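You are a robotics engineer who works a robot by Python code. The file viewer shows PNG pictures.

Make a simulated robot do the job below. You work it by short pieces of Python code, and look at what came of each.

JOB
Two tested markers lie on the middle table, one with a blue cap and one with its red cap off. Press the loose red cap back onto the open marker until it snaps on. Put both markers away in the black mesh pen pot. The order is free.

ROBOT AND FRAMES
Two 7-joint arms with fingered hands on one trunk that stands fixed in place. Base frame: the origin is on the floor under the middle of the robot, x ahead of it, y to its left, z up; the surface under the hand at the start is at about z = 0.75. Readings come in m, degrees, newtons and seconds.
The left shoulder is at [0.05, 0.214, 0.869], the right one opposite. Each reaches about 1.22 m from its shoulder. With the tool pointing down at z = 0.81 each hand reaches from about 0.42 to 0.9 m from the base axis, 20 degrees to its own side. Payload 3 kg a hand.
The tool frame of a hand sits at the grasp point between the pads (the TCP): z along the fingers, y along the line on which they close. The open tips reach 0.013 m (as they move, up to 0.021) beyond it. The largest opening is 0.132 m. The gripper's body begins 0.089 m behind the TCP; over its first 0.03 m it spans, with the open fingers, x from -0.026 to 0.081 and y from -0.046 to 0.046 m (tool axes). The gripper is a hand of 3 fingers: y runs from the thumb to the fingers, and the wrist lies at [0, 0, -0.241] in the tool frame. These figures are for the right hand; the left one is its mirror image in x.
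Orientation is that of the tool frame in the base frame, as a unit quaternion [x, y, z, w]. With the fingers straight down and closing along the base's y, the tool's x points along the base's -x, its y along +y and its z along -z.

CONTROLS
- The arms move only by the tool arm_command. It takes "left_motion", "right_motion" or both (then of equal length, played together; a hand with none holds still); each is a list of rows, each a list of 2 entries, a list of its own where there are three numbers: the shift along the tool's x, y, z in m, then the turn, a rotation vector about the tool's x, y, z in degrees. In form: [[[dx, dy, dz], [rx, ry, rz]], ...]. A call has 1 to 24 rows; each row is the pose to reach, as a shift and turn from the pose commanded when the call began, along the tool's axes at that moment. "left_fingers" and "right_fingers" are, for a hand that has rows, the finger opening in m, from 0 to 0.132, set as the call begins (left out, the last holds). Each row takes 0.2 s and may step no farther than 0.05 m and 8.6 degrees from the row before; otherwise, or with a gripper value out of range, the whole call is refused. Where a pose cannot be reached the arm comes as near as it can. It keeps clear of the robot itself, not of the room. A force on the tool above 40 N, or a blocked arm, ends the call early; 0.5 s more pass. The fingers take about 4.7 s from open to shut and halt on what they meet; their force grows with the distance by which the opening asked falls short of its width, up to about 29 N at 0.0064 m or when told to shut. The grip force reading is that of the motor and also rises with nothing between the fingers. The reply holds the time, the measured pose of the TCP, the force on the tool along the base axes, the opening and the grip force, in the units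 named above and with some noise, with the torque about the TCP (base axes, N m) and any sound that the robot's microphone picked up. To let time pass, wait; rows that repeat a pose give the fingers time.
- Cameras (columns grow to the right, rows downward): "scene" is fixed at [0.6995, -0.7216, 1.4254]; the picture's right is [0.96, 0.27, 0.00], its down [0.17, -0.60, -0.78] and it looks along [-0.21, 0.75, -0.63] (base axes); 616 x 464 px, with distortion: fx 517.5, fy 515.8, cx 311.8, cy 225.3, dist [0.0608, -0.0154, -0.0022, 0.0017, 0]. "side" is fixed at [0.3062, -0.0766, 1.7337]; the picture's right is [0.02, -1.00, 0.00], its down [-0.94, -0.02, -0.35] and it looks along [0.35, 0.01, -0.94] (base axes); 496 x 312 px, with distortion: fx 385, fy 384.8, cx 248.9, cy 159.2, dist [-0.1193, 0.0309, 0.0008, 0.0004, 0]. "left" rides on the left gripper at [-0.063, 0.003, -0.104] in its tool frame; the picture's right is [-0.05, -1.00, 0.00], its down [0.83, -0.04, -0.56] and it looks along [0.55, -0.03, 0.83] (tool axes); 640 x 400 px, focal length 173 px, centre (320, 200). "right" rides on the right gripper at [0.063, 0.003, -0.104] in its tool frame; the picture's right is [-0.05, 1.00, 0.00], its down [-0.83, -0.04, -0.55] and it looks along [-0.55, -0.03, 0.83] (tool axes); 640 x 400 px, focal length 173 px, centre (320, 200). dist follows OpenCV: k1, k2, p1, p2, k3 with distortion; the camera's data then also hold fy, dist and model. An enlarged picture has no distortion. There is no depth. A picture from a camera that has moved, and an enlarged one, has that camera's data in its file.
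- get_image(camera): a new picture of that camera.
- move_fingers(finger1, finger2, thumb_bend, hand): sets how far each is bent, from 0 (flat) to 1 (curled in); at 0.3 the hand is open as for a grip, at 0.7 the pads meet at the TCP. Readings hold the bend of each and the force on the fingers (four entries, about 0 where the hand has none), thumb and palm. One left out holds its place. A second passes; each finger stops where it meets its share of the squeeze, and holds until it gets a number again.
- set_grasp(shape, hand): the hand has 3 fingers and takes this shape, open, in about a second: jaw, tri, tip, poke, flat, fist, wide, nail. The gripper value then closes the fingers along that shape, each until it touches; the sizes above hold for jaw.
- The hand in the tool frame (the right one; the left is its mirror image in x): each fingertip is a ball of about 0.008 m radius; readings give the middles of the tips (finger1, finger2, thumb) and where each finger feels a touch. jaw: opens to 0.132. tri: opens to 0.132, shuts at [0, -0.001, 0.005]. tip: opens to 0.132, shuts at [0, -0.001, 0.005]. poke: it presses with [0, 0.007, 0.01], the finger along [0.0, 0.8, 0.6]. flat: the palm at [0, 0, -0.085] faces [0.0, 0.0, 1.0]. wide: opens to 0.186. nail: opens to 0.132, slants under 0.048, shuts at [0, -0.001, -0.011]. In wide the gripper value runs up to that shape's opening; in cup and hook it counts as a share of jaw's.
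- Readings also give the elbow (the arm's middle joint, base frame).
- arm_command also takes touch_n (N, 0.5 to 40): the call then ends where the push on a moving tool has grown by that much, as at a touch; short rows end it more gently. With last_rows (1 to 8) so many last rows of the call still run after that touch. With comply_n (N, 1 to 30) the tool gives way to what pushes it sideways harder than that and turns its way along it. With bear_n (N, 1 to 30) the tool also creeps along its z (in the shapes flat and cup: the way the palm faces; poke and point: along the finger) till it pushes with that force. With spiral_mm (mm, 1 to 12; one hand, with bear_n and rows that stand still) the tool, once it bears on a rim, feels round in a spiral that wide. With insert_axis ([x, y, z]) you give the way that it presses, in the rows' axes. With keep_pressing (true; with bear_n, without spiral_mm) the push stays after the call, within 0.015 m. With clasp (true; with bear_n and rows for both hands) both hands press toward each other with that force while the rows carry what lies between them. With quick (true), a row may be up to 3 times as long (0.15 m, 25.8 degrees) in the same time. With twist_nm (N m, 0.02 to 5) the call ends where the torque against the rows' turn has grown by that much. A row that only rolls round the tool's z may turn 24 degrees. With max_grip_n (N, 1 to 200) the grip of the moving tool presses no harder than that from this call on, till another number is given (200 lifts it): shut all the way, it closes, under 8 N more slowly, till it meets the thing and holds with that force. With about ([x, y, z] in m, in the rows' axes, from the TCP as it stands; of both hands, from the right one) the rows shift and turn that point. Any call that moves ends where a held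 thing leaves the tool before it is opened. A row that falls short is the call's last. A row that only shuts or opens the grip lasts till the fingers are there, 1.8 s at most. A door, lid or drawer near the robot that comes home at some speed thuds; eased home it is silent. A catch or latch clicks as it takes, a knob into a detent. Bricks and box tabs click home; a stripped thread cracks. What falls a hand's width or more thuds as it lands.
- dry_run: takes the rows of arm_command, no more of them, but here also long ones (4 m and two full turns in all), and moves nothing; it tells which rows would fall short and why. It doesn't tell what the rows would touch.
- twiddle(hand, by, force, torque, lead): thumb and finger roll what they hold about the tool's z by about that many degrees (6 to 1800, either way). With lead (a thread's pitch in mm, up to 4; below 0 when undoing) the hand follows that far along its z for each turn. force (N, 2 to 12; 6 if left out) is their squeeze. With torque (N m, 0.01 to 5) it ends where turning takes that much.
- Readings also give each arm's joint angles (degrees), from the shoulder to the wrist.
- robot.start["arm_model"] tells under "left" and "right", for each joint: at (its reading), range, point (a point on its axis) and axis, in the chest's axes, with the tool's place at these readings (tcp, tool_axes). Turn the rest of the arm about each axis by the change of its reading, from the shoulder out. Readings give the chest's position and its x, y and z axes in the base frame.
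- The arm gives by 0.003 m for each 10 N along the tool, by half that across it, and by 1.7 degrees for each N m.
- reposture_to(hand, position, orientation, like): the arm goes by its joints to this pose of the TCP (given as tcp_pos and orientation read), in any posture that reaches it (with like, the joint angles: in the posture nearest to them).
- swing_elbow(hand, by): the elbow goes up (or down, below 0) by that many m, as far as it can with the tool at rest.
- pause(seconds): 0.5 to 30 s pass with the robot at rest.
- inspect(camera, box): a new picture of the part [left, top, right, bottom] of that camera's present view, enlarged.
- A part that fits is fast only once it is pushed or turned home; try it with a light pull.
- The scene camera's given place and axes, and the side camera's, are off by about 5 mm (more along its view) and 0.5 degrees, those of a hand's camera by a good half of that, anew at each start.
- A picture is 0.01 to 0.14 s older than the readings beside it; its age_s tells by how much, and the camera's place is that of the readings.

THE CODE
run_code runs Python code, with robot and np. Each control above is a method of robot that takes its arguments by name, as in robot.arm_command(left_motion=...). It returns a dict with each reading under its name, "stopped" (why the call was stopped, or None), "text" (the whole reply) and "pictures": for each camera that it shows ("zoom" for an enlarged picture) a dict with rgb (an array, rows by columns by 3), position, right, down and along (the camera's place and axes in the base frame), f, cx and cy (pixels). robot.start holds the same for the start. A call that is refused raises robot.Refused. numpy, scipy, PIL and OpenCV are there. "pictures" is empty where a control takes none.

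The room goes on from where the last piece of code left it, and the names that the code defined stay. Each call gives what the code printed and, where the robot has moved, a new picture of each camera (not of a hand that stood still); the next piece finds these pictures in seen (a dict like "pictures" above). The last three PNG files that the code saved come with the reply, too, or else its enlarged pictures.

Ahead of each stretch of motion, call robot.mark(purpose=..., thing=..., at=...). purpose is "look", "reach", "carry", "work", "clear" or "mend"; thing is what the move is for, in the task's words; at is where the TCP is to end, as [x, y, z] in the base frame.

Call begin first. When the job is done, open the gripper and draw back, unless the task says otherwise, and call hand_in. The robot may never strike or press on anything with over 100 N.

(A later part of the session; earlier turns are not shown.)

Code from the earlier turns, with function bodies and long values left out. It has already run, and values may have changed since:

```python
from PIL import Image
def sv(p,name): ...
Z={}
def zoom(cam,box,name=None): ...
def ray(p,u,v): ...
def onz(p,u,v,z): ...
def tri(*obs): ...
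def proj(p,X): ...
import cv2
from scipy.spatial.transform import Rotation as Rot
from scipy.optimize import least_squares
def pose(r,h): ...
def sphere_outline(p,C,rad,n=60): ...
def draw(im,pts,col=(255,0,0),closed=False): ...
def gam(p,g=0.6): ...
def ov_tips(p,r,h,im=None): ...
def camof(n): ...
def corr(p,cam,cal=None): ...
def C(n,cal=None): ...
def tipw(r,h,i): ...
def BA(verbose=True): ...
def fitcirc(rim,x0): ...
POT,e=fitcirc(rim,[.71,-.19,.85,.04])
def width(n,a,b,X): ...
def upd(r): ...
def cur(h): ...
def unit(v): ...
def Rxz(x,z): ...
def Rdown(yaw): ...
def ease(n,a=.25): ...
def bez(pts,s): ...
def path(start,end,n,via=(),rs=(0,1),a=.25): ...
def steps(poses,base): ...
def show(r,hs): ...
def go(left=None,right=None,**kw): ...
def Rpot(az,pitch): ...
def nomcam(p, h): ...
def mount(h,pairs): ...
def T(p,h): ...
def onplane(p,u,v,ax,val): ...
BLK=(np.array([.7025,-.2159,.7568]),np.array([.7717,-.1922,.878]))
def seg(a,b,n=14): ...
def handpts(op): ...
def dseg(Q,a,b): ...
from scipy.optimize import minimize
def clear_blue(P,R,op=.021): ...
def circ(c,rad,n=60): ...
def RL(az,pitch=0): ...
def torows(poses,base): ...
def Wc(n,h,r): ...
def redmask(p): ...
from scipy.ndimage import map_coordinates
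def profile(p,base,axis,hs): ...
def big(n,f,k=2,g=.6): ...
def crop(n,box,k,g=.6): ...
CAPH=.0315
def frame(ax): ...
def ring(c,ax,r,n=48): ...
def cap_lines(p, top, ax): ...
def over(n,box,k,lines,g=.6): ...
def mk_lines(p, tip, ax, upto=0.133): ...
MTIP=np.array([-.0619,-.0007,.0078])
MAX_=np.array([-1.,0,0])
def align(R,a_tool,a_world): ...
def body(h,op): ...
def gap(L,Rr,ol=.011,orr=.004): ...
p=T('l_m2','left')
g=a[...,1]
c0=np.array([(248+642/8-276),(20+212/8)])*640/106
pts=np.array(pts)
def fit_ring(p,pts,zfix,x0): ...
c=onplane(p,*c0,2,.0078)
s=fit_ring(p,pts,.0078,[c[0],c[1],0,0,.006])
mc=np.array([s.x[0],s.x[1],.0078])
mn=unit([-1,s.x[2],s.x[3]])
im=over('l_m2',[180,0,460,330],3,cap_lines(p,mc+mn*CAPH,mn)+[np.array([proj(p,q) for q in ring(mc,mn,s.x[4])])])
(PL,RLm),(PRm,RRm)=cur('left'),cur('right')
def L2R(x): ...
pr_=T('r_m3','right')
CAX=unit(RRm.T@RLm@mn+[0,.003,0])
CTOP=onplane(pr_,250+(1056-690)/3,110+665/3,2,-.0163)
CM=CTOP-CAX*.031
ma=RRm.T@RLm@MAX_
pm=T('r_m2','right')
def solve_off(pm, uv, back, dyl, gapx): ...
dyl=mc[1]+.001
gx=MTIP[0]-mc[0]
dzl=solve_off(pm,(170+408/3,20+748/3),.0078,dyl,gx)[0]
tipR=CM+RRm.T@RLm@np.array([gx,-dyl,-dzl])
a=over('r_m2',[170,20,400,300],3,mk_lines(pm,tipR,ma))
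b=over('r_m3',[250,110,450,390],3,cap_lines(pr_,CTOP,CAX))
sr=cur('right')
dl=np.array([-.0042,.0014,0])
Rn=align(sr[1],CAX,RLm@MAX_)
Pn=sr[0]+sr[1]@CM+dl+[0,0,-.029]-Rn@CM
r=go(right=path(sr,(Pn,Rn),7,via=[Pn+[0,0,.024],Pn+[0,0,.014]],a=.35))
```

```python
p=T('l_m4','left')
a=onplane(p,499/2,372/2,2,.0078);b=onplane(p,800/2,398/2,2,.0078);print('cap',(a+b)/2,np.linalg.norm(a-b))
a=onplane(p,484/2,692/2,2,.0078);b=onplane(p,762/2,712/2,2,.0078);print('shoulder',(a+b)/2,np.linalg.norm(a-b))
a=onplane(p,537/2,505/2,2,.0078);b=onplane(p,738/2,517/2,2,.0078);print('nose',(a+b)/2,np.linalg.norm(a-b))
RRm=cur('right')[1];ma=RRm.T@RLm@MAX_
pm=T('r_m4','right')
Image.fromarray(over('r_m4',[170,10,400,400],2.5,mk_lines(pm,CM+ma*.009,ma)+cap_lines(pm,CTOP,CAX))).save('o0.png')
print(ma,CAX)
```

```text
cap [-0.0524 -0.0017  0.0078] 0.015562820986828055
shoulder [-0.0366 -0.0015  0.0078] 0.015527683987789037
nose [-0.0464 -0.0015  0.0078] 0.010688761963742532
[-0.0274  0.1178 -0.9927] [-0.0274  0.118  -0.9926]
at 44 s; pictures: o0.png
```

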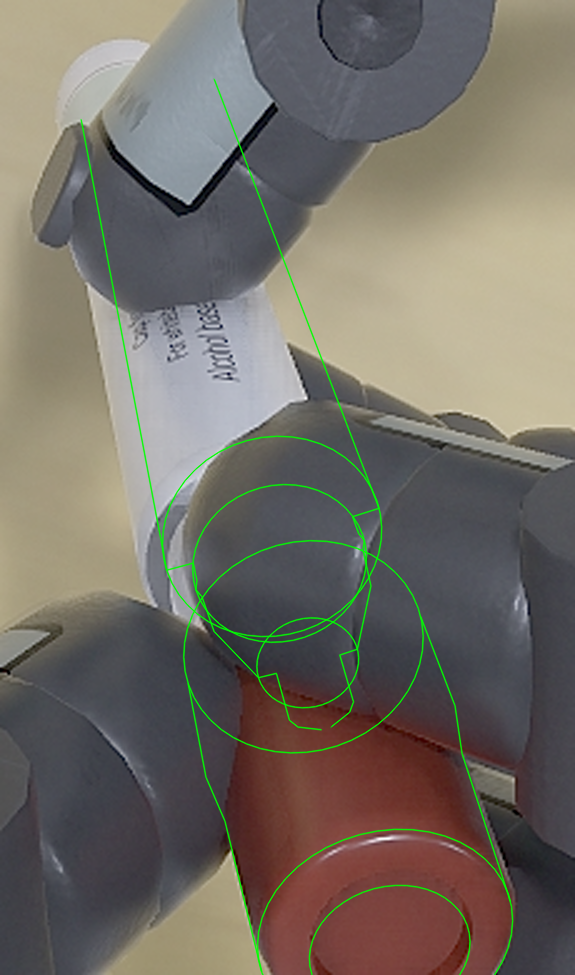

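```python
dn=unit([.036,-.136,1]);dn/=np.linalg.norm(dn)
rv=np.cross(-CAX,dn);Rt=Rot.from_rotvec(rv)
lat=np.array([0,-.0010,-.0001])+CM-Rt.apply(CM)
ds=[.002,.005,.008,.0105,.012]+list(np.arange(.013,.0275,.001))
rows=[[(lat*min(1,d/.005)+dn*d).round(5).tolist(),(np.degrees(rv)*min(1,d/.005)).round(3).tolist()] for d in ds]
print(len(rows),rows[-1])
r=upd(robot.arm_command(right_motion=rows,touch_n=16));show(r,['right','left']);B7=r
zoom("left",[276,100,382,166],'l_m5');zoom("right",[266,140,394,220],'r_m5')
big('l_m5','o0.png',2);big('r_m5','o1.png',2)
```

```text
20 [[0.00085, -0.00439, 0.02658], [0.962, 0.471, 0.029]]
t 48.1 stopped None
right {'tcp_pos': [0.6475, 0.1016, 0.9216], 'orientation': [-0.154, 0.987, 0.053, 0.005], 'contact_force': [-0.2, -1.0, 14.8], 'wrist_torque': [0.01, 0.04, 0.03], 'opening': 0.0034, 'gripper_force': 17.7, 'shape': 'jaw', 'bend': [0.72, 0.7, 0.69], 'finger forces': [10.2, 19.6, 0.0, 0.1, 19.0, 0.0], 'fingertips': [[0.0123, 0.0041, 0.0043], [-0.0121, 0.0093, 0.0037], [-0.0007, -0.0071, 0.0032]], 'touch': [[0.006, 0.0043, 0.0044], [-0.008, 0.0066, 0.0037], [-0.0014, -0.0016, 0.0045]], 'joint angles': [-11.7, 15.0, -10.1, 14.1, 20.3, 25.1, -86.1], 'elbow': [0.44, -0.0265, 1.305]}
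left {'tcp_pos': [0.6435, 0.1117, 0.873], 'orientation': [0.328, 0.629, -0.325, 0.626], 'contact_force': [-1.1, 1.0, -14.6], 'wrist_torque': [0.08, 0.04, 0.0], 'opening': 0.0106, 'gripper_force': 29.0, 'shape': 'jaw', 'bend': [0.68, 0.68, 0.67], 'finger forces': [12.6, 13.8, 0.0, 0.0, 27.5, 0.1], 'fingertips': [[-0.0116, 0.0124, 0.0034], [0.0114, 0.0123, 0.0048], [-0.0005, -0.0136, 0.0039]], 'touch': [[-0.0112, 0.0077, 0.004], [0.013, 0.0068, 0.005], [0.0006, -0.0085, 0.0049]], 'joint angles': [9.3, 18.6, 30.1, 29.8, 62.0, 19.7, -84.9], 'elbow': [0.3739, 0.4654, 1.0719]}
  > right joints allow a turn about the tool's z of: [250.0, -80.0]
  > heard: snap
at 48 s; pictures: scene, right, left, side, o0.png, o1.png
```

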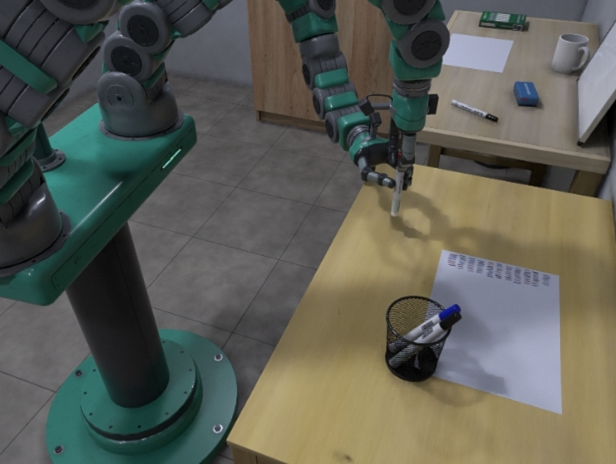

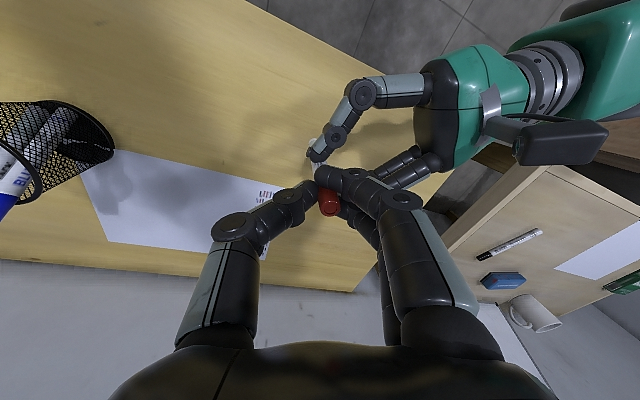

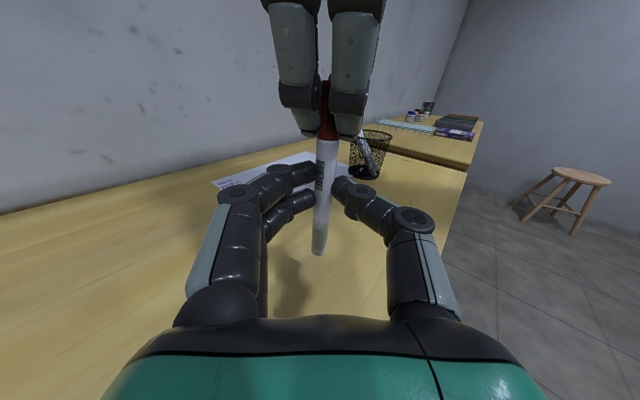

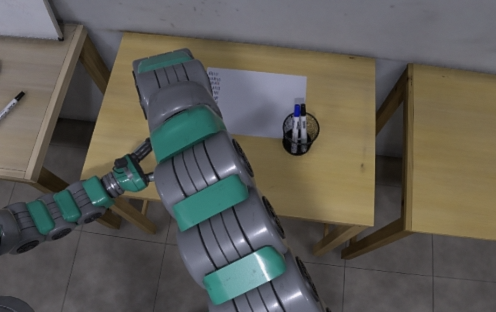

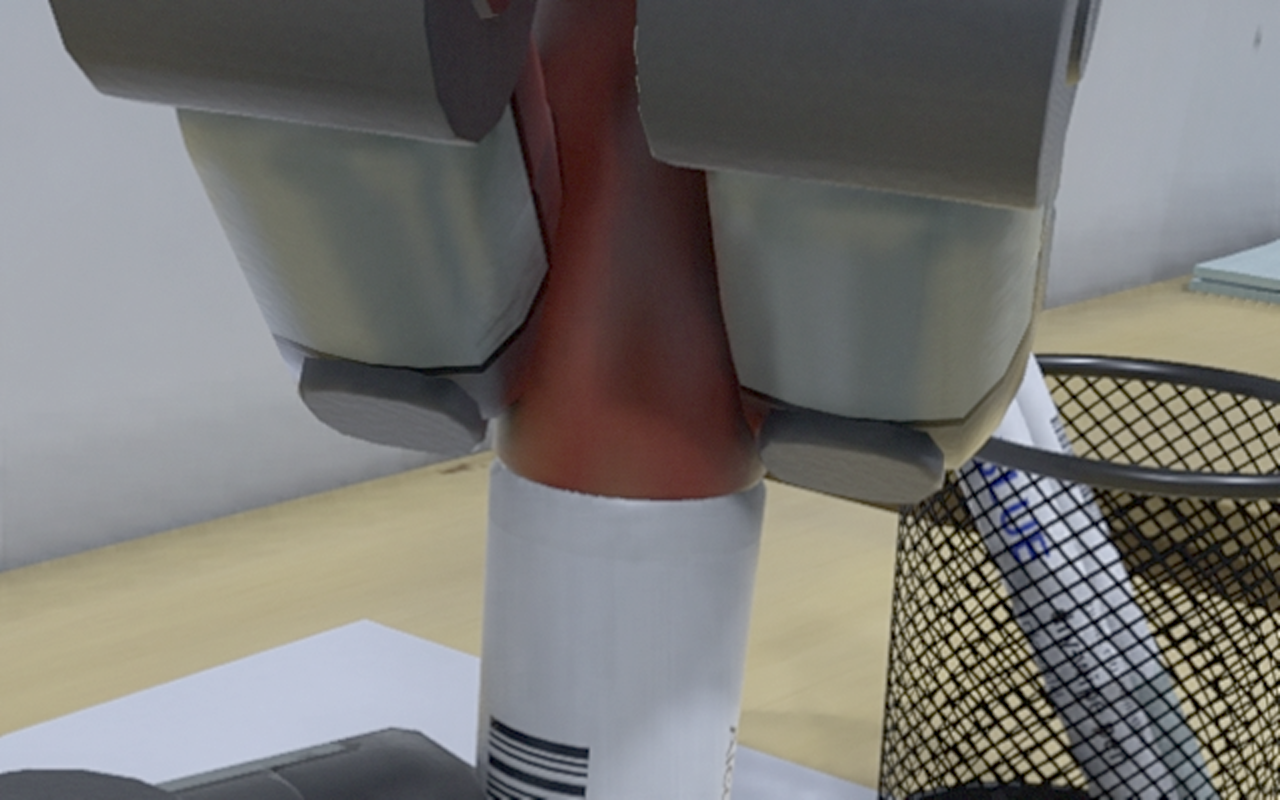

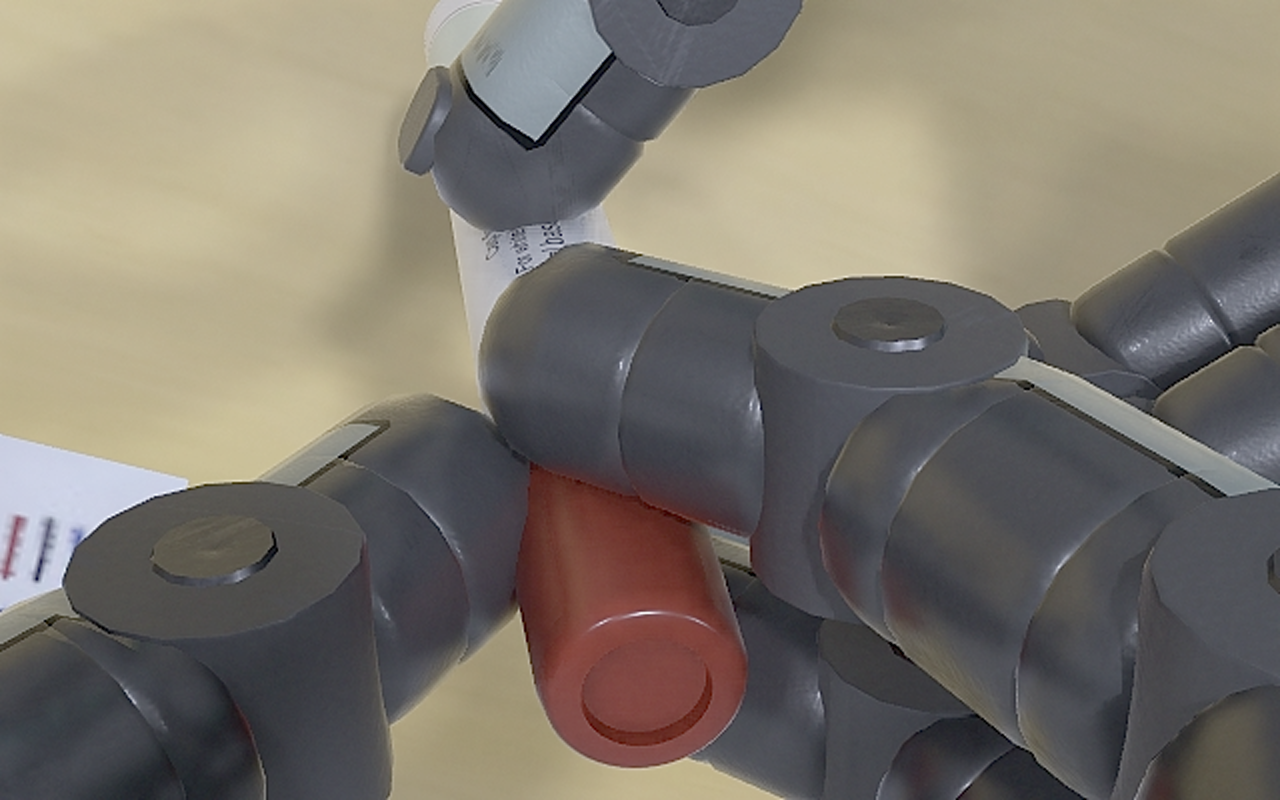

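```python
dn2=Rt.inv().apply(dn)
robot.mark(purpose="work",thing="red cap, light pull to check it",at=[.6475,.1016,.926])
rows=[[(-dn2*d).round(5).tolist(),[0,0,0]] for d in (.003,.006,.009,.0105,.0118,.0118,.0118)]
r=upd(robot.arm_command(right_motion=rows));show(r,['right','left']);B8=r
zoom("left",[276,100,382,166],'l_m6');zoom("right",[266,130,394,220],'r_m6')
```

```text
t 49.6 stopped None
right {'tcp_pos': [0.6485, 0.1009, 0.9259], 'orientation': [-0.154, 0.987, 0.05, 0.003], 'contact_force': [-0.2, -0.9, 0.3], 'mean force': [0.34, -0.92, -0.51], 'wrist_torque': [-0.04, 0.01, 0.04], 'opening': 0.0034, 'gripper_force': 18.1, 'shape': 'jaw', 'bend': [0.71, 0.7, 0.69], 'finger forces': [9.1, 17.5, 0.0, 0.0, 15.6, 0.0], 'fingertips': [[0.0116, 0.0047, 0.0039], [-0.0121, 0.0093, 0.0037], [-0.0007, -0.0071, 0.0032]], 'touch': [[0.0054, 0.0039, 0.0036], [-0.0082, 0.007, 0.0045], [-0.0011, -0.001, 0.0041]], 'joint angles': [-11.6, 15.1, -10.1, 13.7, 20.0, 25.6, -85.7], 'elbow': [0.4387, -0.0255, 1.3087]}
left {'tcp_pos': [0.6446, 0.111, 0.8759], 'orientation': [0.326, 0.627, -0.327, 0.627], 'contact_force': [-0.2, 1.3, 0.8], 'mean force': [-0.16, 0.27, 0.05], 'wrist_torque': [-0.03, -0.01, 0.01], 'opening': 0.0106, 'gripper_force': 29.5, 'shape': 'jaw', 'bend': [0.68, 0.68, 0.67], 'finger forces': [12.9, 13.3, 0.0, 0.0, 27.1, 0.0], 'fingertips': [[-0.0116, 0.0124, 0.0034], [0.0114, 0.0123, 0.0048], [-0.0005, -0.0136, 0.0039]], 'touch': [[-0.0107, 0.0069, 0.005], [0.0116, 0.0074, 0.0049], [-0.0003, -0.0081, 0.0047]], 'joint angles': [9.3, 18.5, 30.0, 29.8, 62.0, 19.8, -84.8], 'elbow': [0.3755, 0.463, 1.068]}
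  > right joints allow a turn about the tool's z of: [250.0, -80.0]
at 50 s; pictures: scene, right, left, side, 127_zoom.png, 128_zoom.png
```

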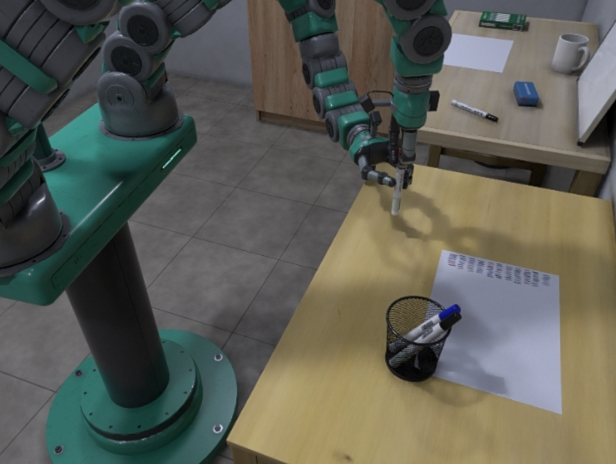

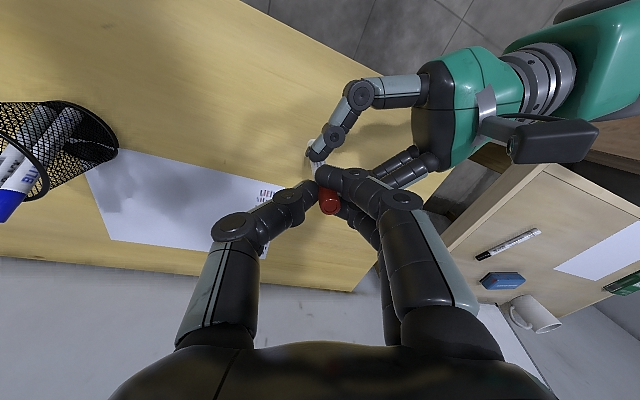

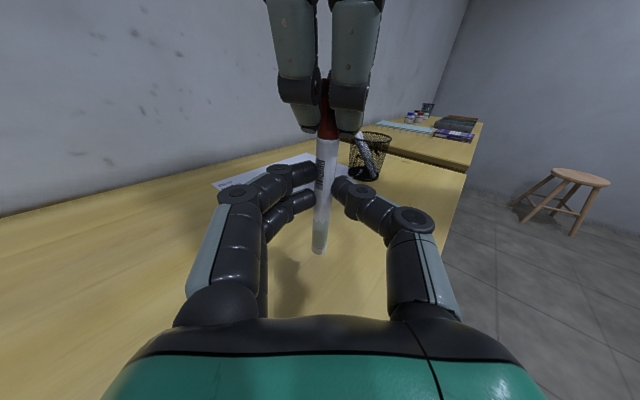

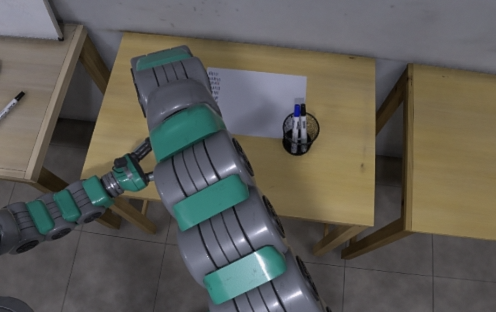

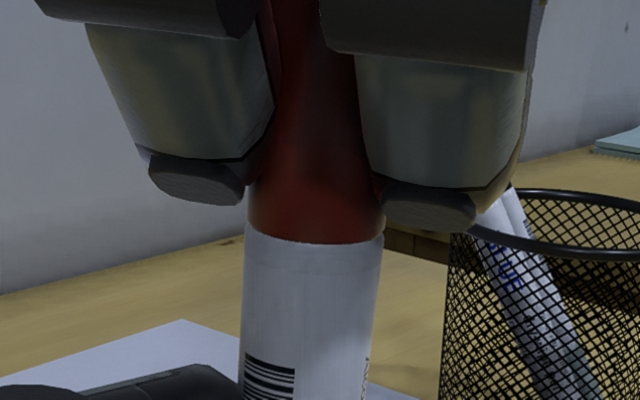

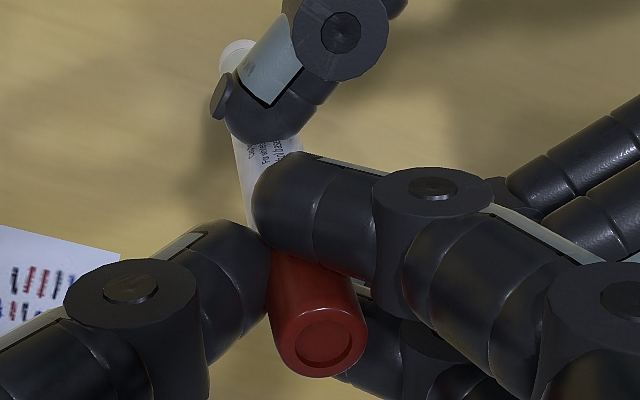

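```python
rows=[[(-dn2*d).round(5).tolist(),[0,0,0]] for d in (.001,.002,.002,.002)]
r=upd(robot.arm_command(right_motion=rows));show(r,['right','left']);B9=r
zoom("left",[276,100,382,166],'l_m7')
zoom("scene",[360,280,490,390],'s_pot2');zoom("side",[255,95,355,165],'d_pot2');zoom("right",[0,90,220,228],'r_pot2');zoom("left",[325,120,431,186],'l_pot2')
big('l_m7','o0.png',1)
Image.fromarray(np.hstack([gam(Z['s_pot2']),cv2.resize(gam(Z['d_pot2']),None,fx=1.5,fy=1.5)[:462]])).save('o1.png')
Image.fromarray(np.hstack([gam(Z['r_pot2']),gam(Z['l_pot2'])])).save('o2.png')
```

```text
t 50.5 stopped None
right {'tcp_pos': [0.6481, 0.1019, 0.9274], 'orientation': [-0.154, 0.987, 0.05, 0.003], 'contact_force': [0.2, -0.4, -2.3], 'mean force': [0.24, -0.31, -3.06], 'wrist_torque': [-0.06, 0.03, 0.05], 'opening': 0.0032, 'gripper_force': 17.8, 'shape': 'jaw', 'bend': [0.71, 0.7, 0.69], 'finger forces': [9.2, 17.3, 0.0, 0.0, 14.8, 0.0], 'fingertips': [[0.0116, 0.0047, 0.0039], [-0.0121, 0.0093, 0.0037], [-0.0007, -0.0071, 0.0032]], 'touch': [[0.0059, 0.0044, 0.0043], [-0.0074, 0.0056, 0.0039], [-0.0009, -0.0027, 0.004]], 'joint angles': [-11.6, 15.1, -10.1, 13.6, 20.0, 25.7, -85.7], 'elbow': [0.4387, -0.0255, 1.3087]}
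left {'tcp_pos': [0.6446, 0.1109, 0.8763], 'orientation': [0.326, 0.627, -0.325, 0.628], 'contact_force': [-0.3, 0.1, 3.4], 'mean force': [-0.31, 0.22, 2.78], 'wrist_torque': [-0.01, -0.04, 0.02], 'opening': 0.0106, 'gripper_force': 29.3, 'shape': 'jaw', 'bend': [0.68, 0.68, 0.67], 'finger forces': [12.9, 13.2, 0.0, 0.0, 27.0, 0.0], 'fingertips': [[-0.0116, 0.0124, 0.0034], [0.0114, 0.0123, 0.0048], [-0.0005, -0.0136, 0.0039]], 'touch': [[-0.0106, 0.0066, 0.0048], [0.0125, 0.0078, 0.0063], [-0.0001, -0.0081, 0.0048]], 'joint angles': [9.3, 18.5, 30.0, 29.9, 62.0, 19.8, -84.8], 'elbow': [0.3755, 0.463, 1.068]}
  > right joints allow a turn about the tool's z of: [250.0, -80.0]
at 51 s; pictures: scene, left, side, o0.png, o1.png, o2.png
```

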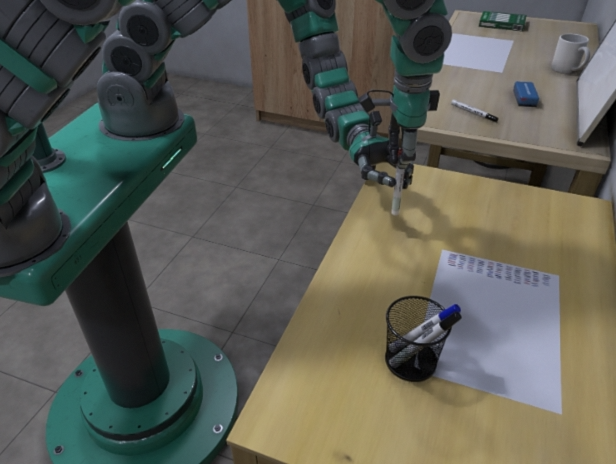

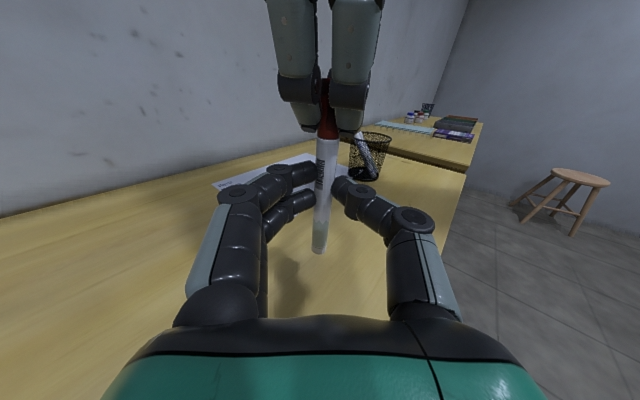

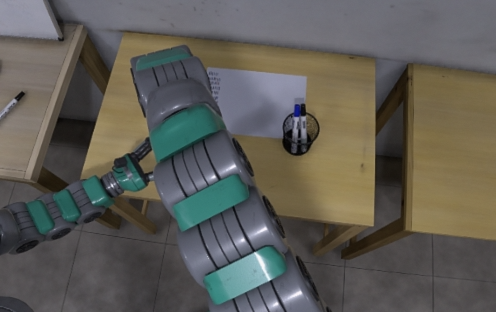

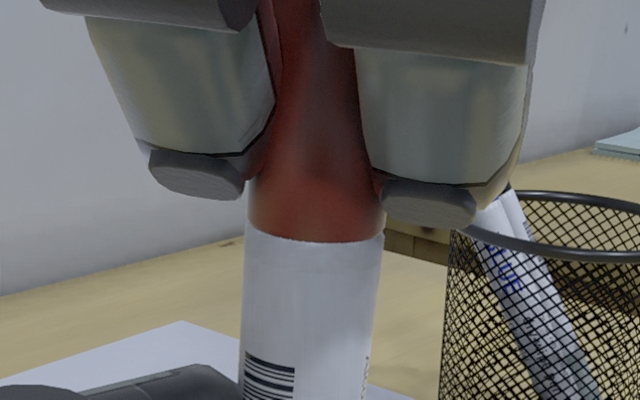

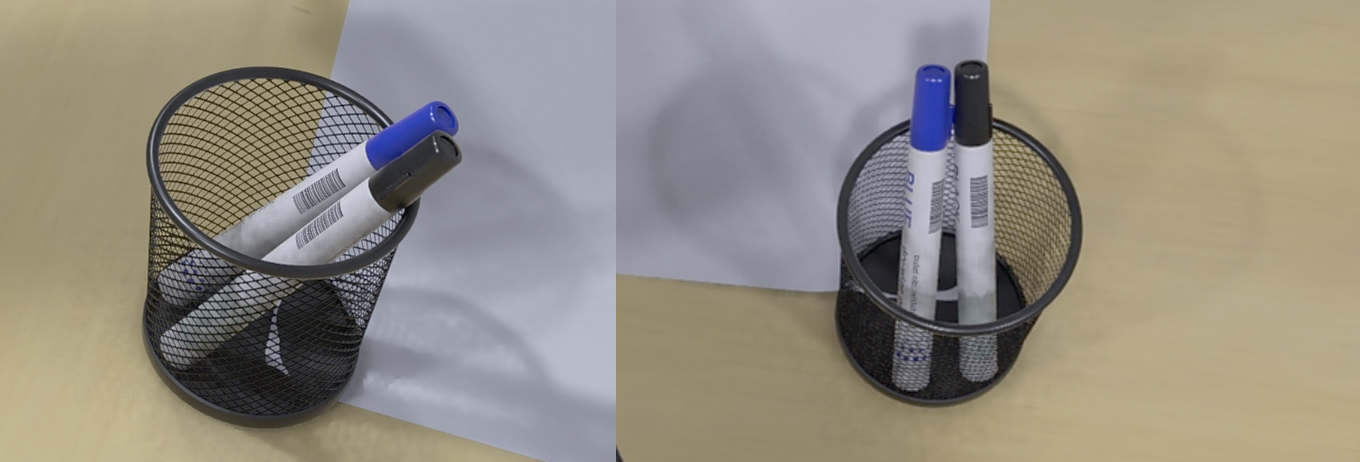

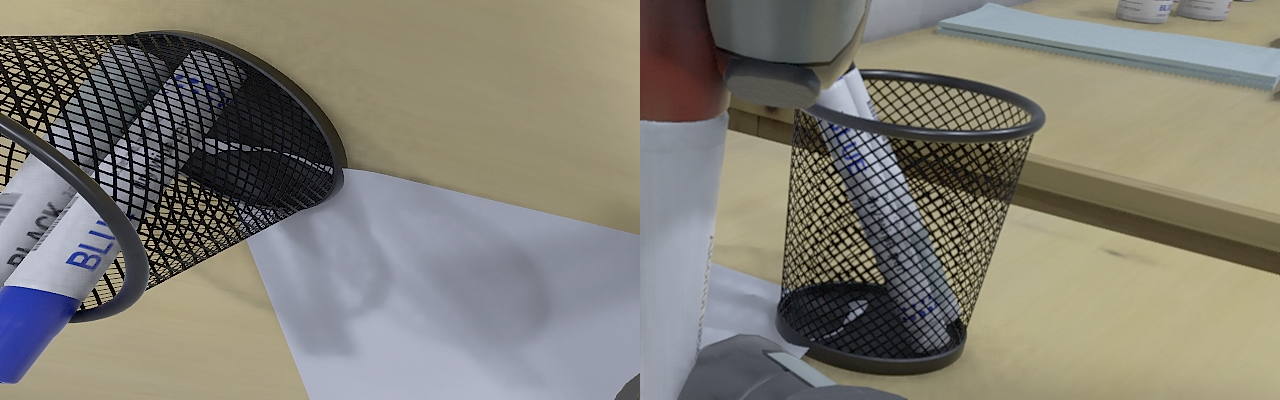

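```python
sp,dp=C('s_pot2'),C('d_pot2')
def dd(u,v): return ((u-616)/1.5,v/1.5)
BLU=(tri((sp,172,291),(dp,*dd(910,381))),tri((sp,446,118),(dp,*dd(933,71))))
BLK2=(tri((sp,175,353),(dp,*dd(979,371))),tri((sp,449,148),(dp,*dd(971,66))))
print(BLU,BLK2)
BLU=(BLU[0][0],BLU[1][0]);BLK2=(BLK2[0][0],BLK2[1][0])
print('black turned',np.degrees(np.arccos(unit(BLK[1]-BLK[0])@unit(BLK2[1]-BLK2[0]))))
base=[('s_pot2',[(143,330),(160,378),(205,414),(260,428),(315,418),(350,390)]),('d_pot2',[dd(835,320),dd(850,365),dd(885,395),dd(935,407),dd(985,393),dd(1015,365)])]
def res(x): return [np.linalg.norm(onz(C(n),u,v,.7515)[:2]-x[:2])-x[2] for n,pts in base for u,v in pts]
s=least_squares(res,[.72,-.2,.04]);print('pot base',s.x,s.fun)
RBOT=s.x[2]-.003
def clear_line(b,t):
    M=seg(b,t,25)
    w=(RBOT+(M[:,2]-.75)/.097*(.0435-RBOT)-np.linalg.norm(M[:,:2]-POT[:2],axis=1)-.0075)
    return np.array([w.min(),(dseg(M,*BLU)-.015).min(),(dseg(M,*BLK2)-.015).min()])
for x0 in([.725,-.175,.715,-.17],[.725,-.225,.715,-.23],[.735,-.18,.705,-.17],[.735,-.22,.705,-.225]):
    s=minimize(lambda x:-clear_line(np.r_[x[:2],.754],np.r_[x[2:],.848]).min(),x0,method='Nelder-Mead',options=dict(xatol=1e-5,fatol=1e-6,initial_simplex=np.vstack([x0,np.array(x0)+.004*np.eye(4)])))
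    print(s.x,clear_line(np.r_[s.x[:2],.754],np.r_[s.x[2:],.848]))
for x0 in([.725,-.17],[.725,-.228]):
    s=minimize(lambda x:-clear_line(np.r_[x,.754],np.r_[x,.848]).min(),x0,method='Nelder-Mead',options=dict(xatol=1e-5,fatol=1e-6,initial_simplex=np.vstack([x0,np.array(x0)+.004*np.eye(2)])));print('vertical',s.x,-s.fun)
```

```text
((array([ 0.6906, -0.1903,  0.7568]), array([0.0001, 0.0001])), (array([ 0.7714, -0.1872,  0.8734]), array([0.0002, 0.0002]))) ((array([ 0.6956, -0.2187,  0.7576]), array([0.0003, 0.0003])), (array([ 0.773 , -0.2016,  0.8746]), array([0., 0.])))
black turned 4.582788594898529
pot base [ 0.7216 -0.1995  0.04  ] [-0.0005 -0.0001 -0.0004 -0.0005 -0.0002  0.0007 -0.0005  0.0002  0.0002  0.0002  0.0003  0.0008]
[ 0.7233 -0.1734  0.7201 -0.167 ] [0.004  0.004  0.0271]
[ 0.7305 -0.2251  0.7329 -0.2309] [0.0022 0.0248 0.0022]
[ 0.722  -0.1733  0.7215 -0.167 ] [0.004  0.004  0.0271]
[ 0.7275 -0.2261  0.7284 -0.2323] [0.0021 0.0255 0.0021]
vertical [ 0.7192 -0.1718] 0.0024325929440958266
vertical [ 0.7264 -0.2278] 0.000604658119852431
at 51 s; pictures: none, as the robot has not moved
```

```python
sl=cur('left');e=sl[0]-sl[1][:,2]*.10
robot.mark(purpose="clear",thing="marker with the red cap",at=e.round(4).tolist())
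rows=[[[0,0,0],[0,0,0]]]+[[[0,0,-.10*s],[0,0,0]] for s in ease(8,.45)]
d=robot.dry_run(left_motion=rows)['text'];assert 'every row' in d,d
r=upd(robot.arm_command(left_motion=[[[0,0,0],[0,0,0]]]*3+rows,left_fingers=.05));show(r,['left','right']);B10=r
zoom("right",[266,130,394,220],'r_h1');zoom("left",[270,70,380,215],'l_h1');zoom("scene",[340,115,470,225],'s_h1')
big('r_h1','o0.png',2);big('l_h1','o1.png',2);big('s_h1','o2.png',1.5)
```

```text
t 54.6 stopped None
left {'tcp_pos': [0.5894, 0.192, 0.8775], 'orientation': [0.325, 0.628, -0.325, 0.628], 'contact_force': [-0.1, 0.0, -0.1], 'wrist_torque': [0.0, -0.03, -0.02], 'opening': 0.05, 'gripper_force': 0.1, 'shape': 'jaw', 'bend': [0.55, 0.55, 0.55], 'finger forces': [0.0, 0.0, 0.0, 0.0, 0.0, 0.1], 'fingertips': [[-0.0119, 0.0323, 0.0042], [0.0131, 0.0325, 0.0051], [-0.0001, -0.0342, 0.0042]], 'joint angles': [25.8, 18.5, 26.3, 30.9, 52.8, 20.7, -82.1], 'elbow': [0.3156, 0.536, 1.078]}
right {'tcp_pos': [0.6479, 0.1009, 0.9273], 'orientation': [-0.154, 0.987, 0.051, 0.004], 'contact_force': [-0.3, 0.2, -0.4], 'wrist_torque': [-0.03, -0.02, 0.01], 'opening': 0.0029, 'gripper_force': 18.4, 'shape': 'jaw', 'bend': [0.71, 0.7, 0.69], 'finger forces': [9.1, 17.6, 0.1, 0.0, 14.6, 0.0], 'fingertips': [[0.0116, 0.0047, 0.0039], [-0.0121, 0.0093, 0.0037], [-0.0007, -0.0071, 0.0032]], 'touch': [[0.0061, 0.0056, 0.0033], [-0.0078, 0.0068, 0.0045], [-0.0015, -0.0024, 0.0033]], 'joint angles': [-11.6, 15.0, -10.1, 13.7, 20.0, 25.7, -85.7], 'elbow': [0.4382, -0.0275, 1.3078]}
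  > left joints allow a turn about the tool's z of: [100.0, -260.0]
at 55 s; pictures: scene, left, side, o0.png, o1.png, o2.png
```

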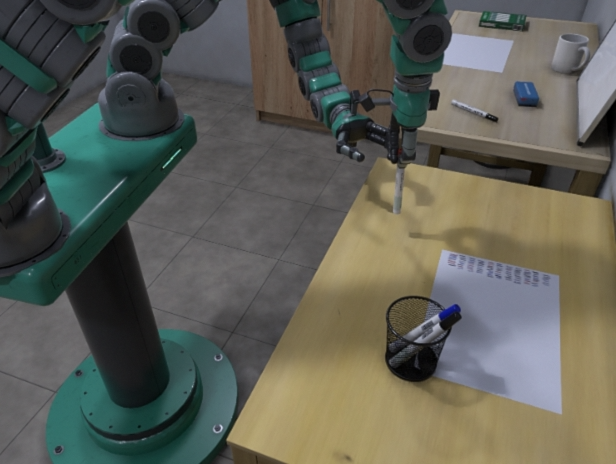

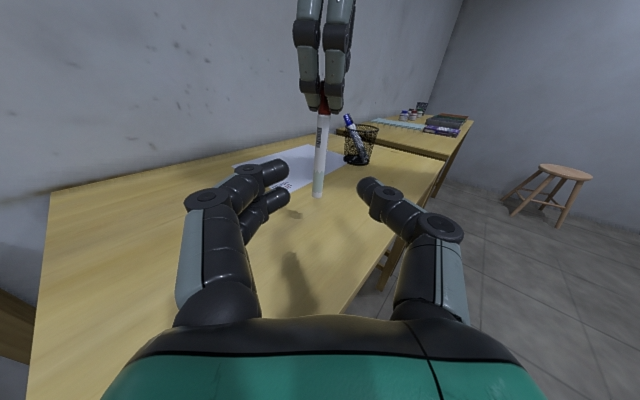

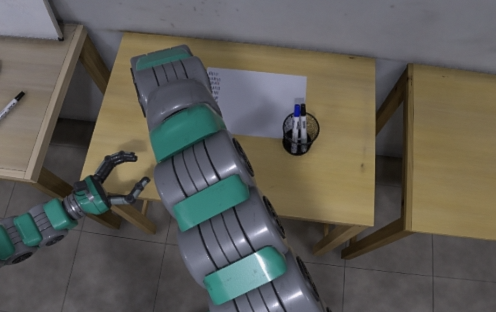

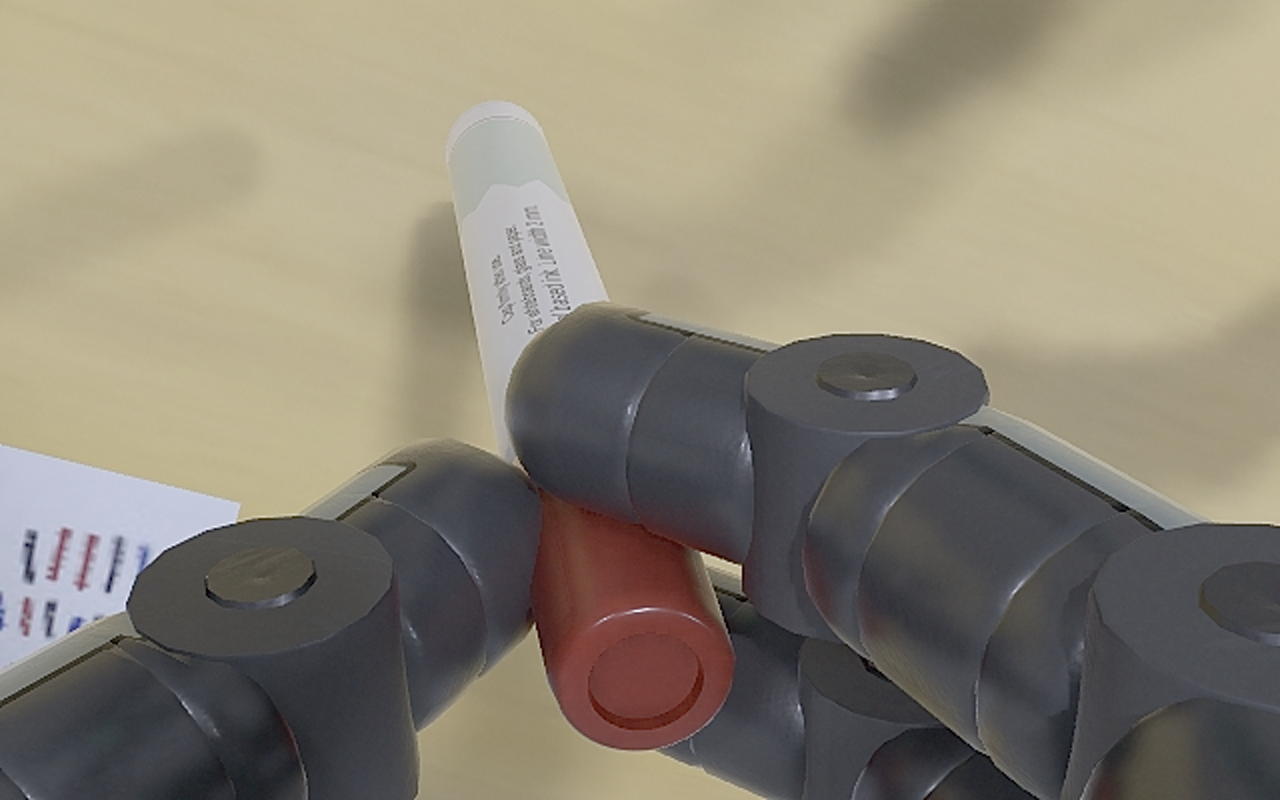

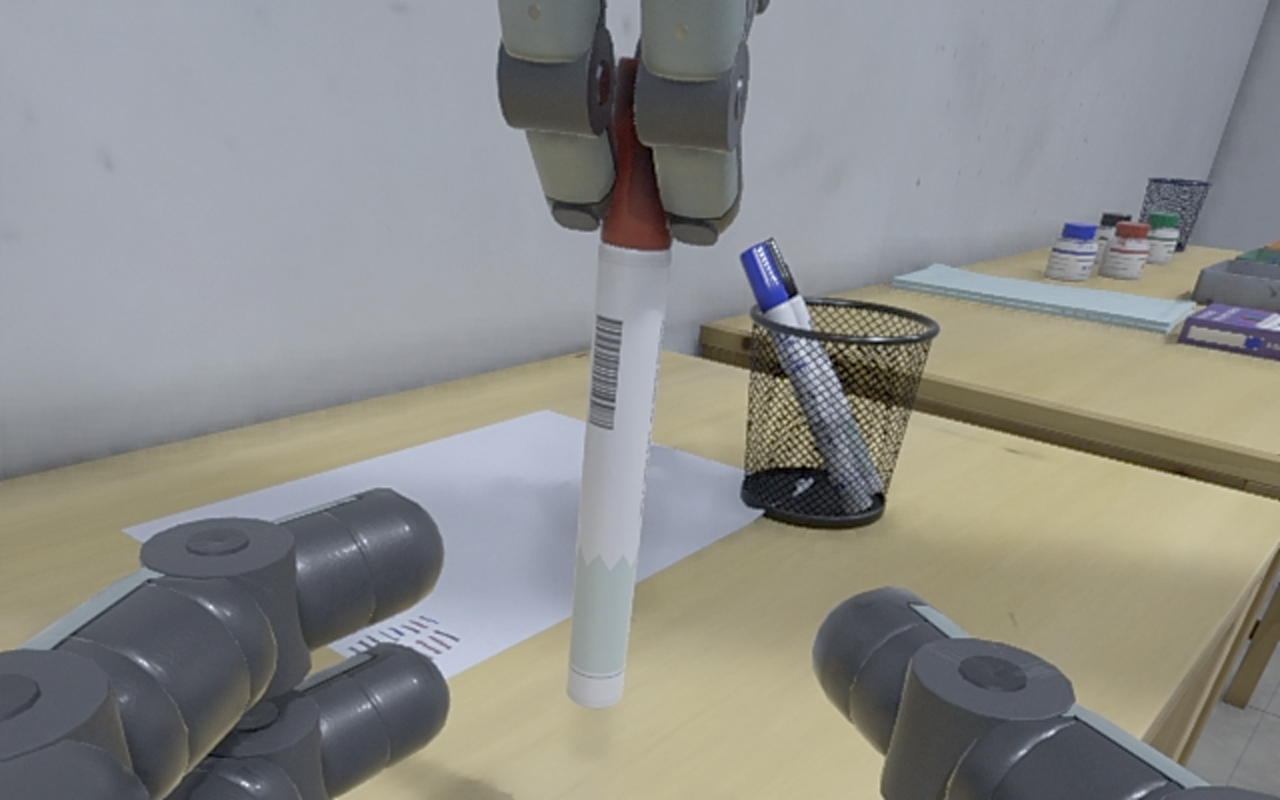

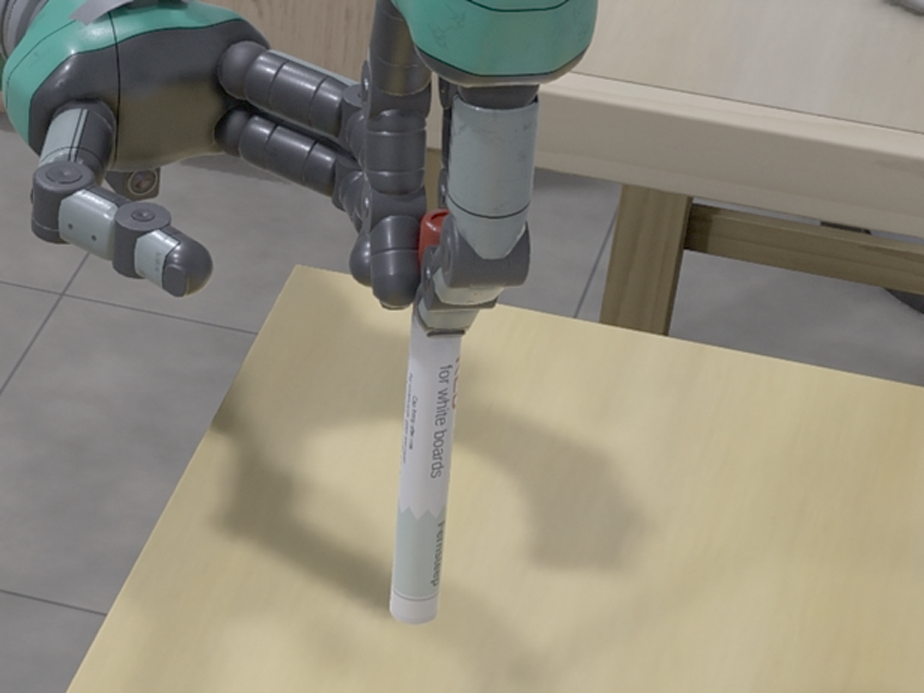

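```python
pt=T('r_h1','right')
CTOP=onplane(pt,645/2,682/2,2,-.0163)
o,d=ray(pt,496/2,150/2)
END=min((o+d*t for t in np.arange(.2,.3,.0001)),key=lambda X:abs(np.linalg.norm(X-CTOP)-.1405))
MA=unit(CTOP-END);P,R=cur('right');print(CTOP,END,MA,P+R@END)
print(tri((Wc('r_h1','right',B10),496/2,150/2),(Wc('l_h1','left',B10),595/2,692/2),(C('s_h1'),413/1.5,608/1.5)))
BOT=np.array([.727,-.1737,.753]);RIMP=np.array([.716,-.1675,.848]);AX=unit(RIMP-BOT)
print(clear_line(BOT,RIMP))
RP=align(Rdown(-60),MA,AX);PEND=BOT-RP@END;PUP=PEND+AX*.108
print(RP,PEND,PUP)
sr=cur('right')
pr=path(sr,(PUP,RP),15,via=[sr[0]+[.015,-.06,.045],PUP+[-.02,.08,.02]],rs=(.08,1),a=.3);print(steps(pr,sr))
for Q,U in pr: print(Q+U@END,gap(cur('left'),(Q,U),.05).round(3))
print(robot.dry_run(right_motion=torows(pr+[(PEND,RP)],sr))['text'])
for op in(.004,.045):
    H=handpts(op);Q=PEND+H[:,:3]@RP.T;print(op,(dseg(Q,*BLU)-H[:,3]-.0075).min(),(Q[:,2]-H[:,3]).min())
zoom("left",[400,95,450,126],'l_other')
```

```text
[ 0.0011  0.0074 -0.0163] [-0.0013 -0.0077  0.1234] [ 0.0171  0.107  -0.9941] [0.6505 0.1066 0.8038]
(array([0.6518, 0.1066, 0.8058]), array([0.0018, 0.0011, 0.0008]))
[0.0037 0.0036 0.0267]
[[-0.5019  0.8421  0.1975]
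 [ 0.8595  0.5112  0.0047]
 [-0.097   0.1721 -0.9803]] [ 0.7084 -0.1693  0.8752] [ 0.696  -0.1623  0.9822]
(np.float64(0.02680705703207966), np.float64(7.510203122037548))
[0.6513 0.1034 0.8061] 0.041
[0.6529 0.0963 0.811 ] 0.049
[0.6561 0.0844 0.8182] 0.063
[0.6612 0.0668 0.8274] 0.082
[0.6671 0.0442 0.8372] 0.107
[0.673  0.0197 0.8458] 0.132
[ 0.6788 -0.0062  0.853 ] 0.159
[ 0.6847 -0.033   0.8588] 0.187
[ 0.6905 -0.0603  0.863 ] 0.216
[ 0.6963 -0.0876  0.8654] 0.244
[ 0.7022 -0.1144  0.8659] 0.265
[ 0.7072 -0.1366  0.8647] 0.277
[ 0.711  -0.1524  0.8628] 0.285
[ 0.7135 -0.1623  0.861 ] 0.29
[ 0.7146 -0.1667  0.8601] 0.292
every row is in reach
right fingertips at the last pose, as now bent (base frame): [[0.708, -0.156, 0.871], [0.723, -0.175, 0.874], [0.703, -0.173, 0.871]]
0.004 0.024077468115276744 0.8590519274428224
0.045 0.01863723832570094 0.8555231817282205
at 55 s; pictures: scene, side, 144_zoom.png
```

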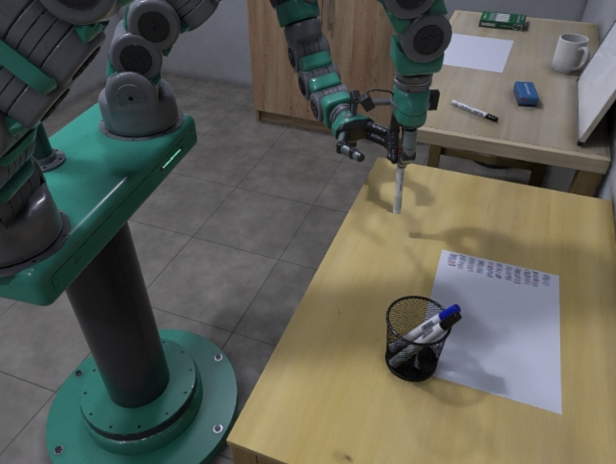

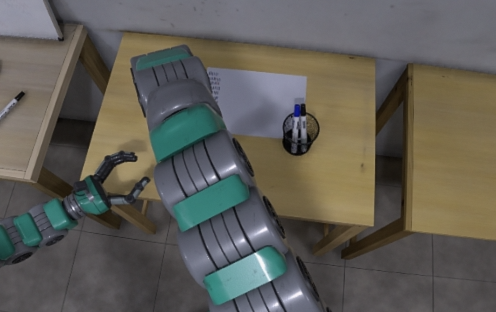

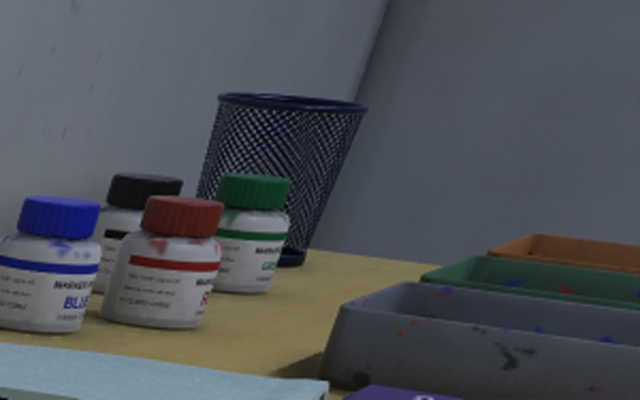

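```python
robot.mark(purpose="carry",thing="marker with the red cap",at=PEND.round(4).tolist())
r=go(right=pr);B11=r
zoom("right",[250,95,378,185],'r_h2');zoom("left",[318,90,408,170],'l_h2');zoom("scene",[360,260,490,390],'s_h2');zoom("side",[255,95,355,165],'d_h2')
P,R=cur('right');ims=[]
for n in['r_h2','l_h2','s_h2','d_h2']:
    pc=Wc(n,camof(n),r) if n[0] in 'rl' else C(n);im=gam(pc)
    draw(im,[proj(pc,q) for q in circ(POT[:3],POT[3])],(0,255,0))
    draw(im,[proj(pc,q) for q in ring(P+R@END,R@MA,.0075)],(255,0,0))
    draw(im,[proj(pc,q) for q in BLU],(0,255,255))
    ims.append(im)
Image.fromarray(cv2.resize(ims[0],None,fx=2,fy=2)).save('o0.png');Image.fromarray(cv2.resize(ims[2],None,fx=2,fy=2)).save('o1.png')
Image.fromarray(np.hstack([ims[1],np.pad(ims[3],((0,ims[1].shape[0]-ims[3].shape[0]),(0,0),(0,0)))])).save('o2.png')
```

```text
t 58.1 stopped None
right {'tcp_pos': [0.6976, -0.1629, 0.9819], 'orientation': [0.491, 0.866, 0.052, 0.083], 'contact_force': [-1.1, 0.0, -0.2], 'wrist_torque': [0.01, -0.01, 0.01], 'opening': 0.0029, 'gripper_force': 17.7, 'shape': 'jaw', 'bend': [0.71, 0.7, 0.69], 'finger forces': [9.1, 17.7, 0.0, 0.1, 14.5, 0.1], 'fingertips': [[0.0116, 0.0047, 0.0039], [-0.0121, 0.0093, 0.0037], [-0.0007, -0.0071, 0.0032]], 'touch': [[0.0054, 0.0052, 0.0046], [-0.0082, 0.0066, 0.0052], [-0.0015, -0.0019, 0.0041]], 'joint angles': [8.6, 10.3, -11.1, 18.1, 20.4, 21.4, -33.1], 'elbow': [0.4118, -0.1559, 1.3617]}
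  > right joints allow a turn about the tool's z of: [210.0, -150.0]
at 58 s; pictures: scene, right, left, side, o0.png, o1.png, o2.png
```

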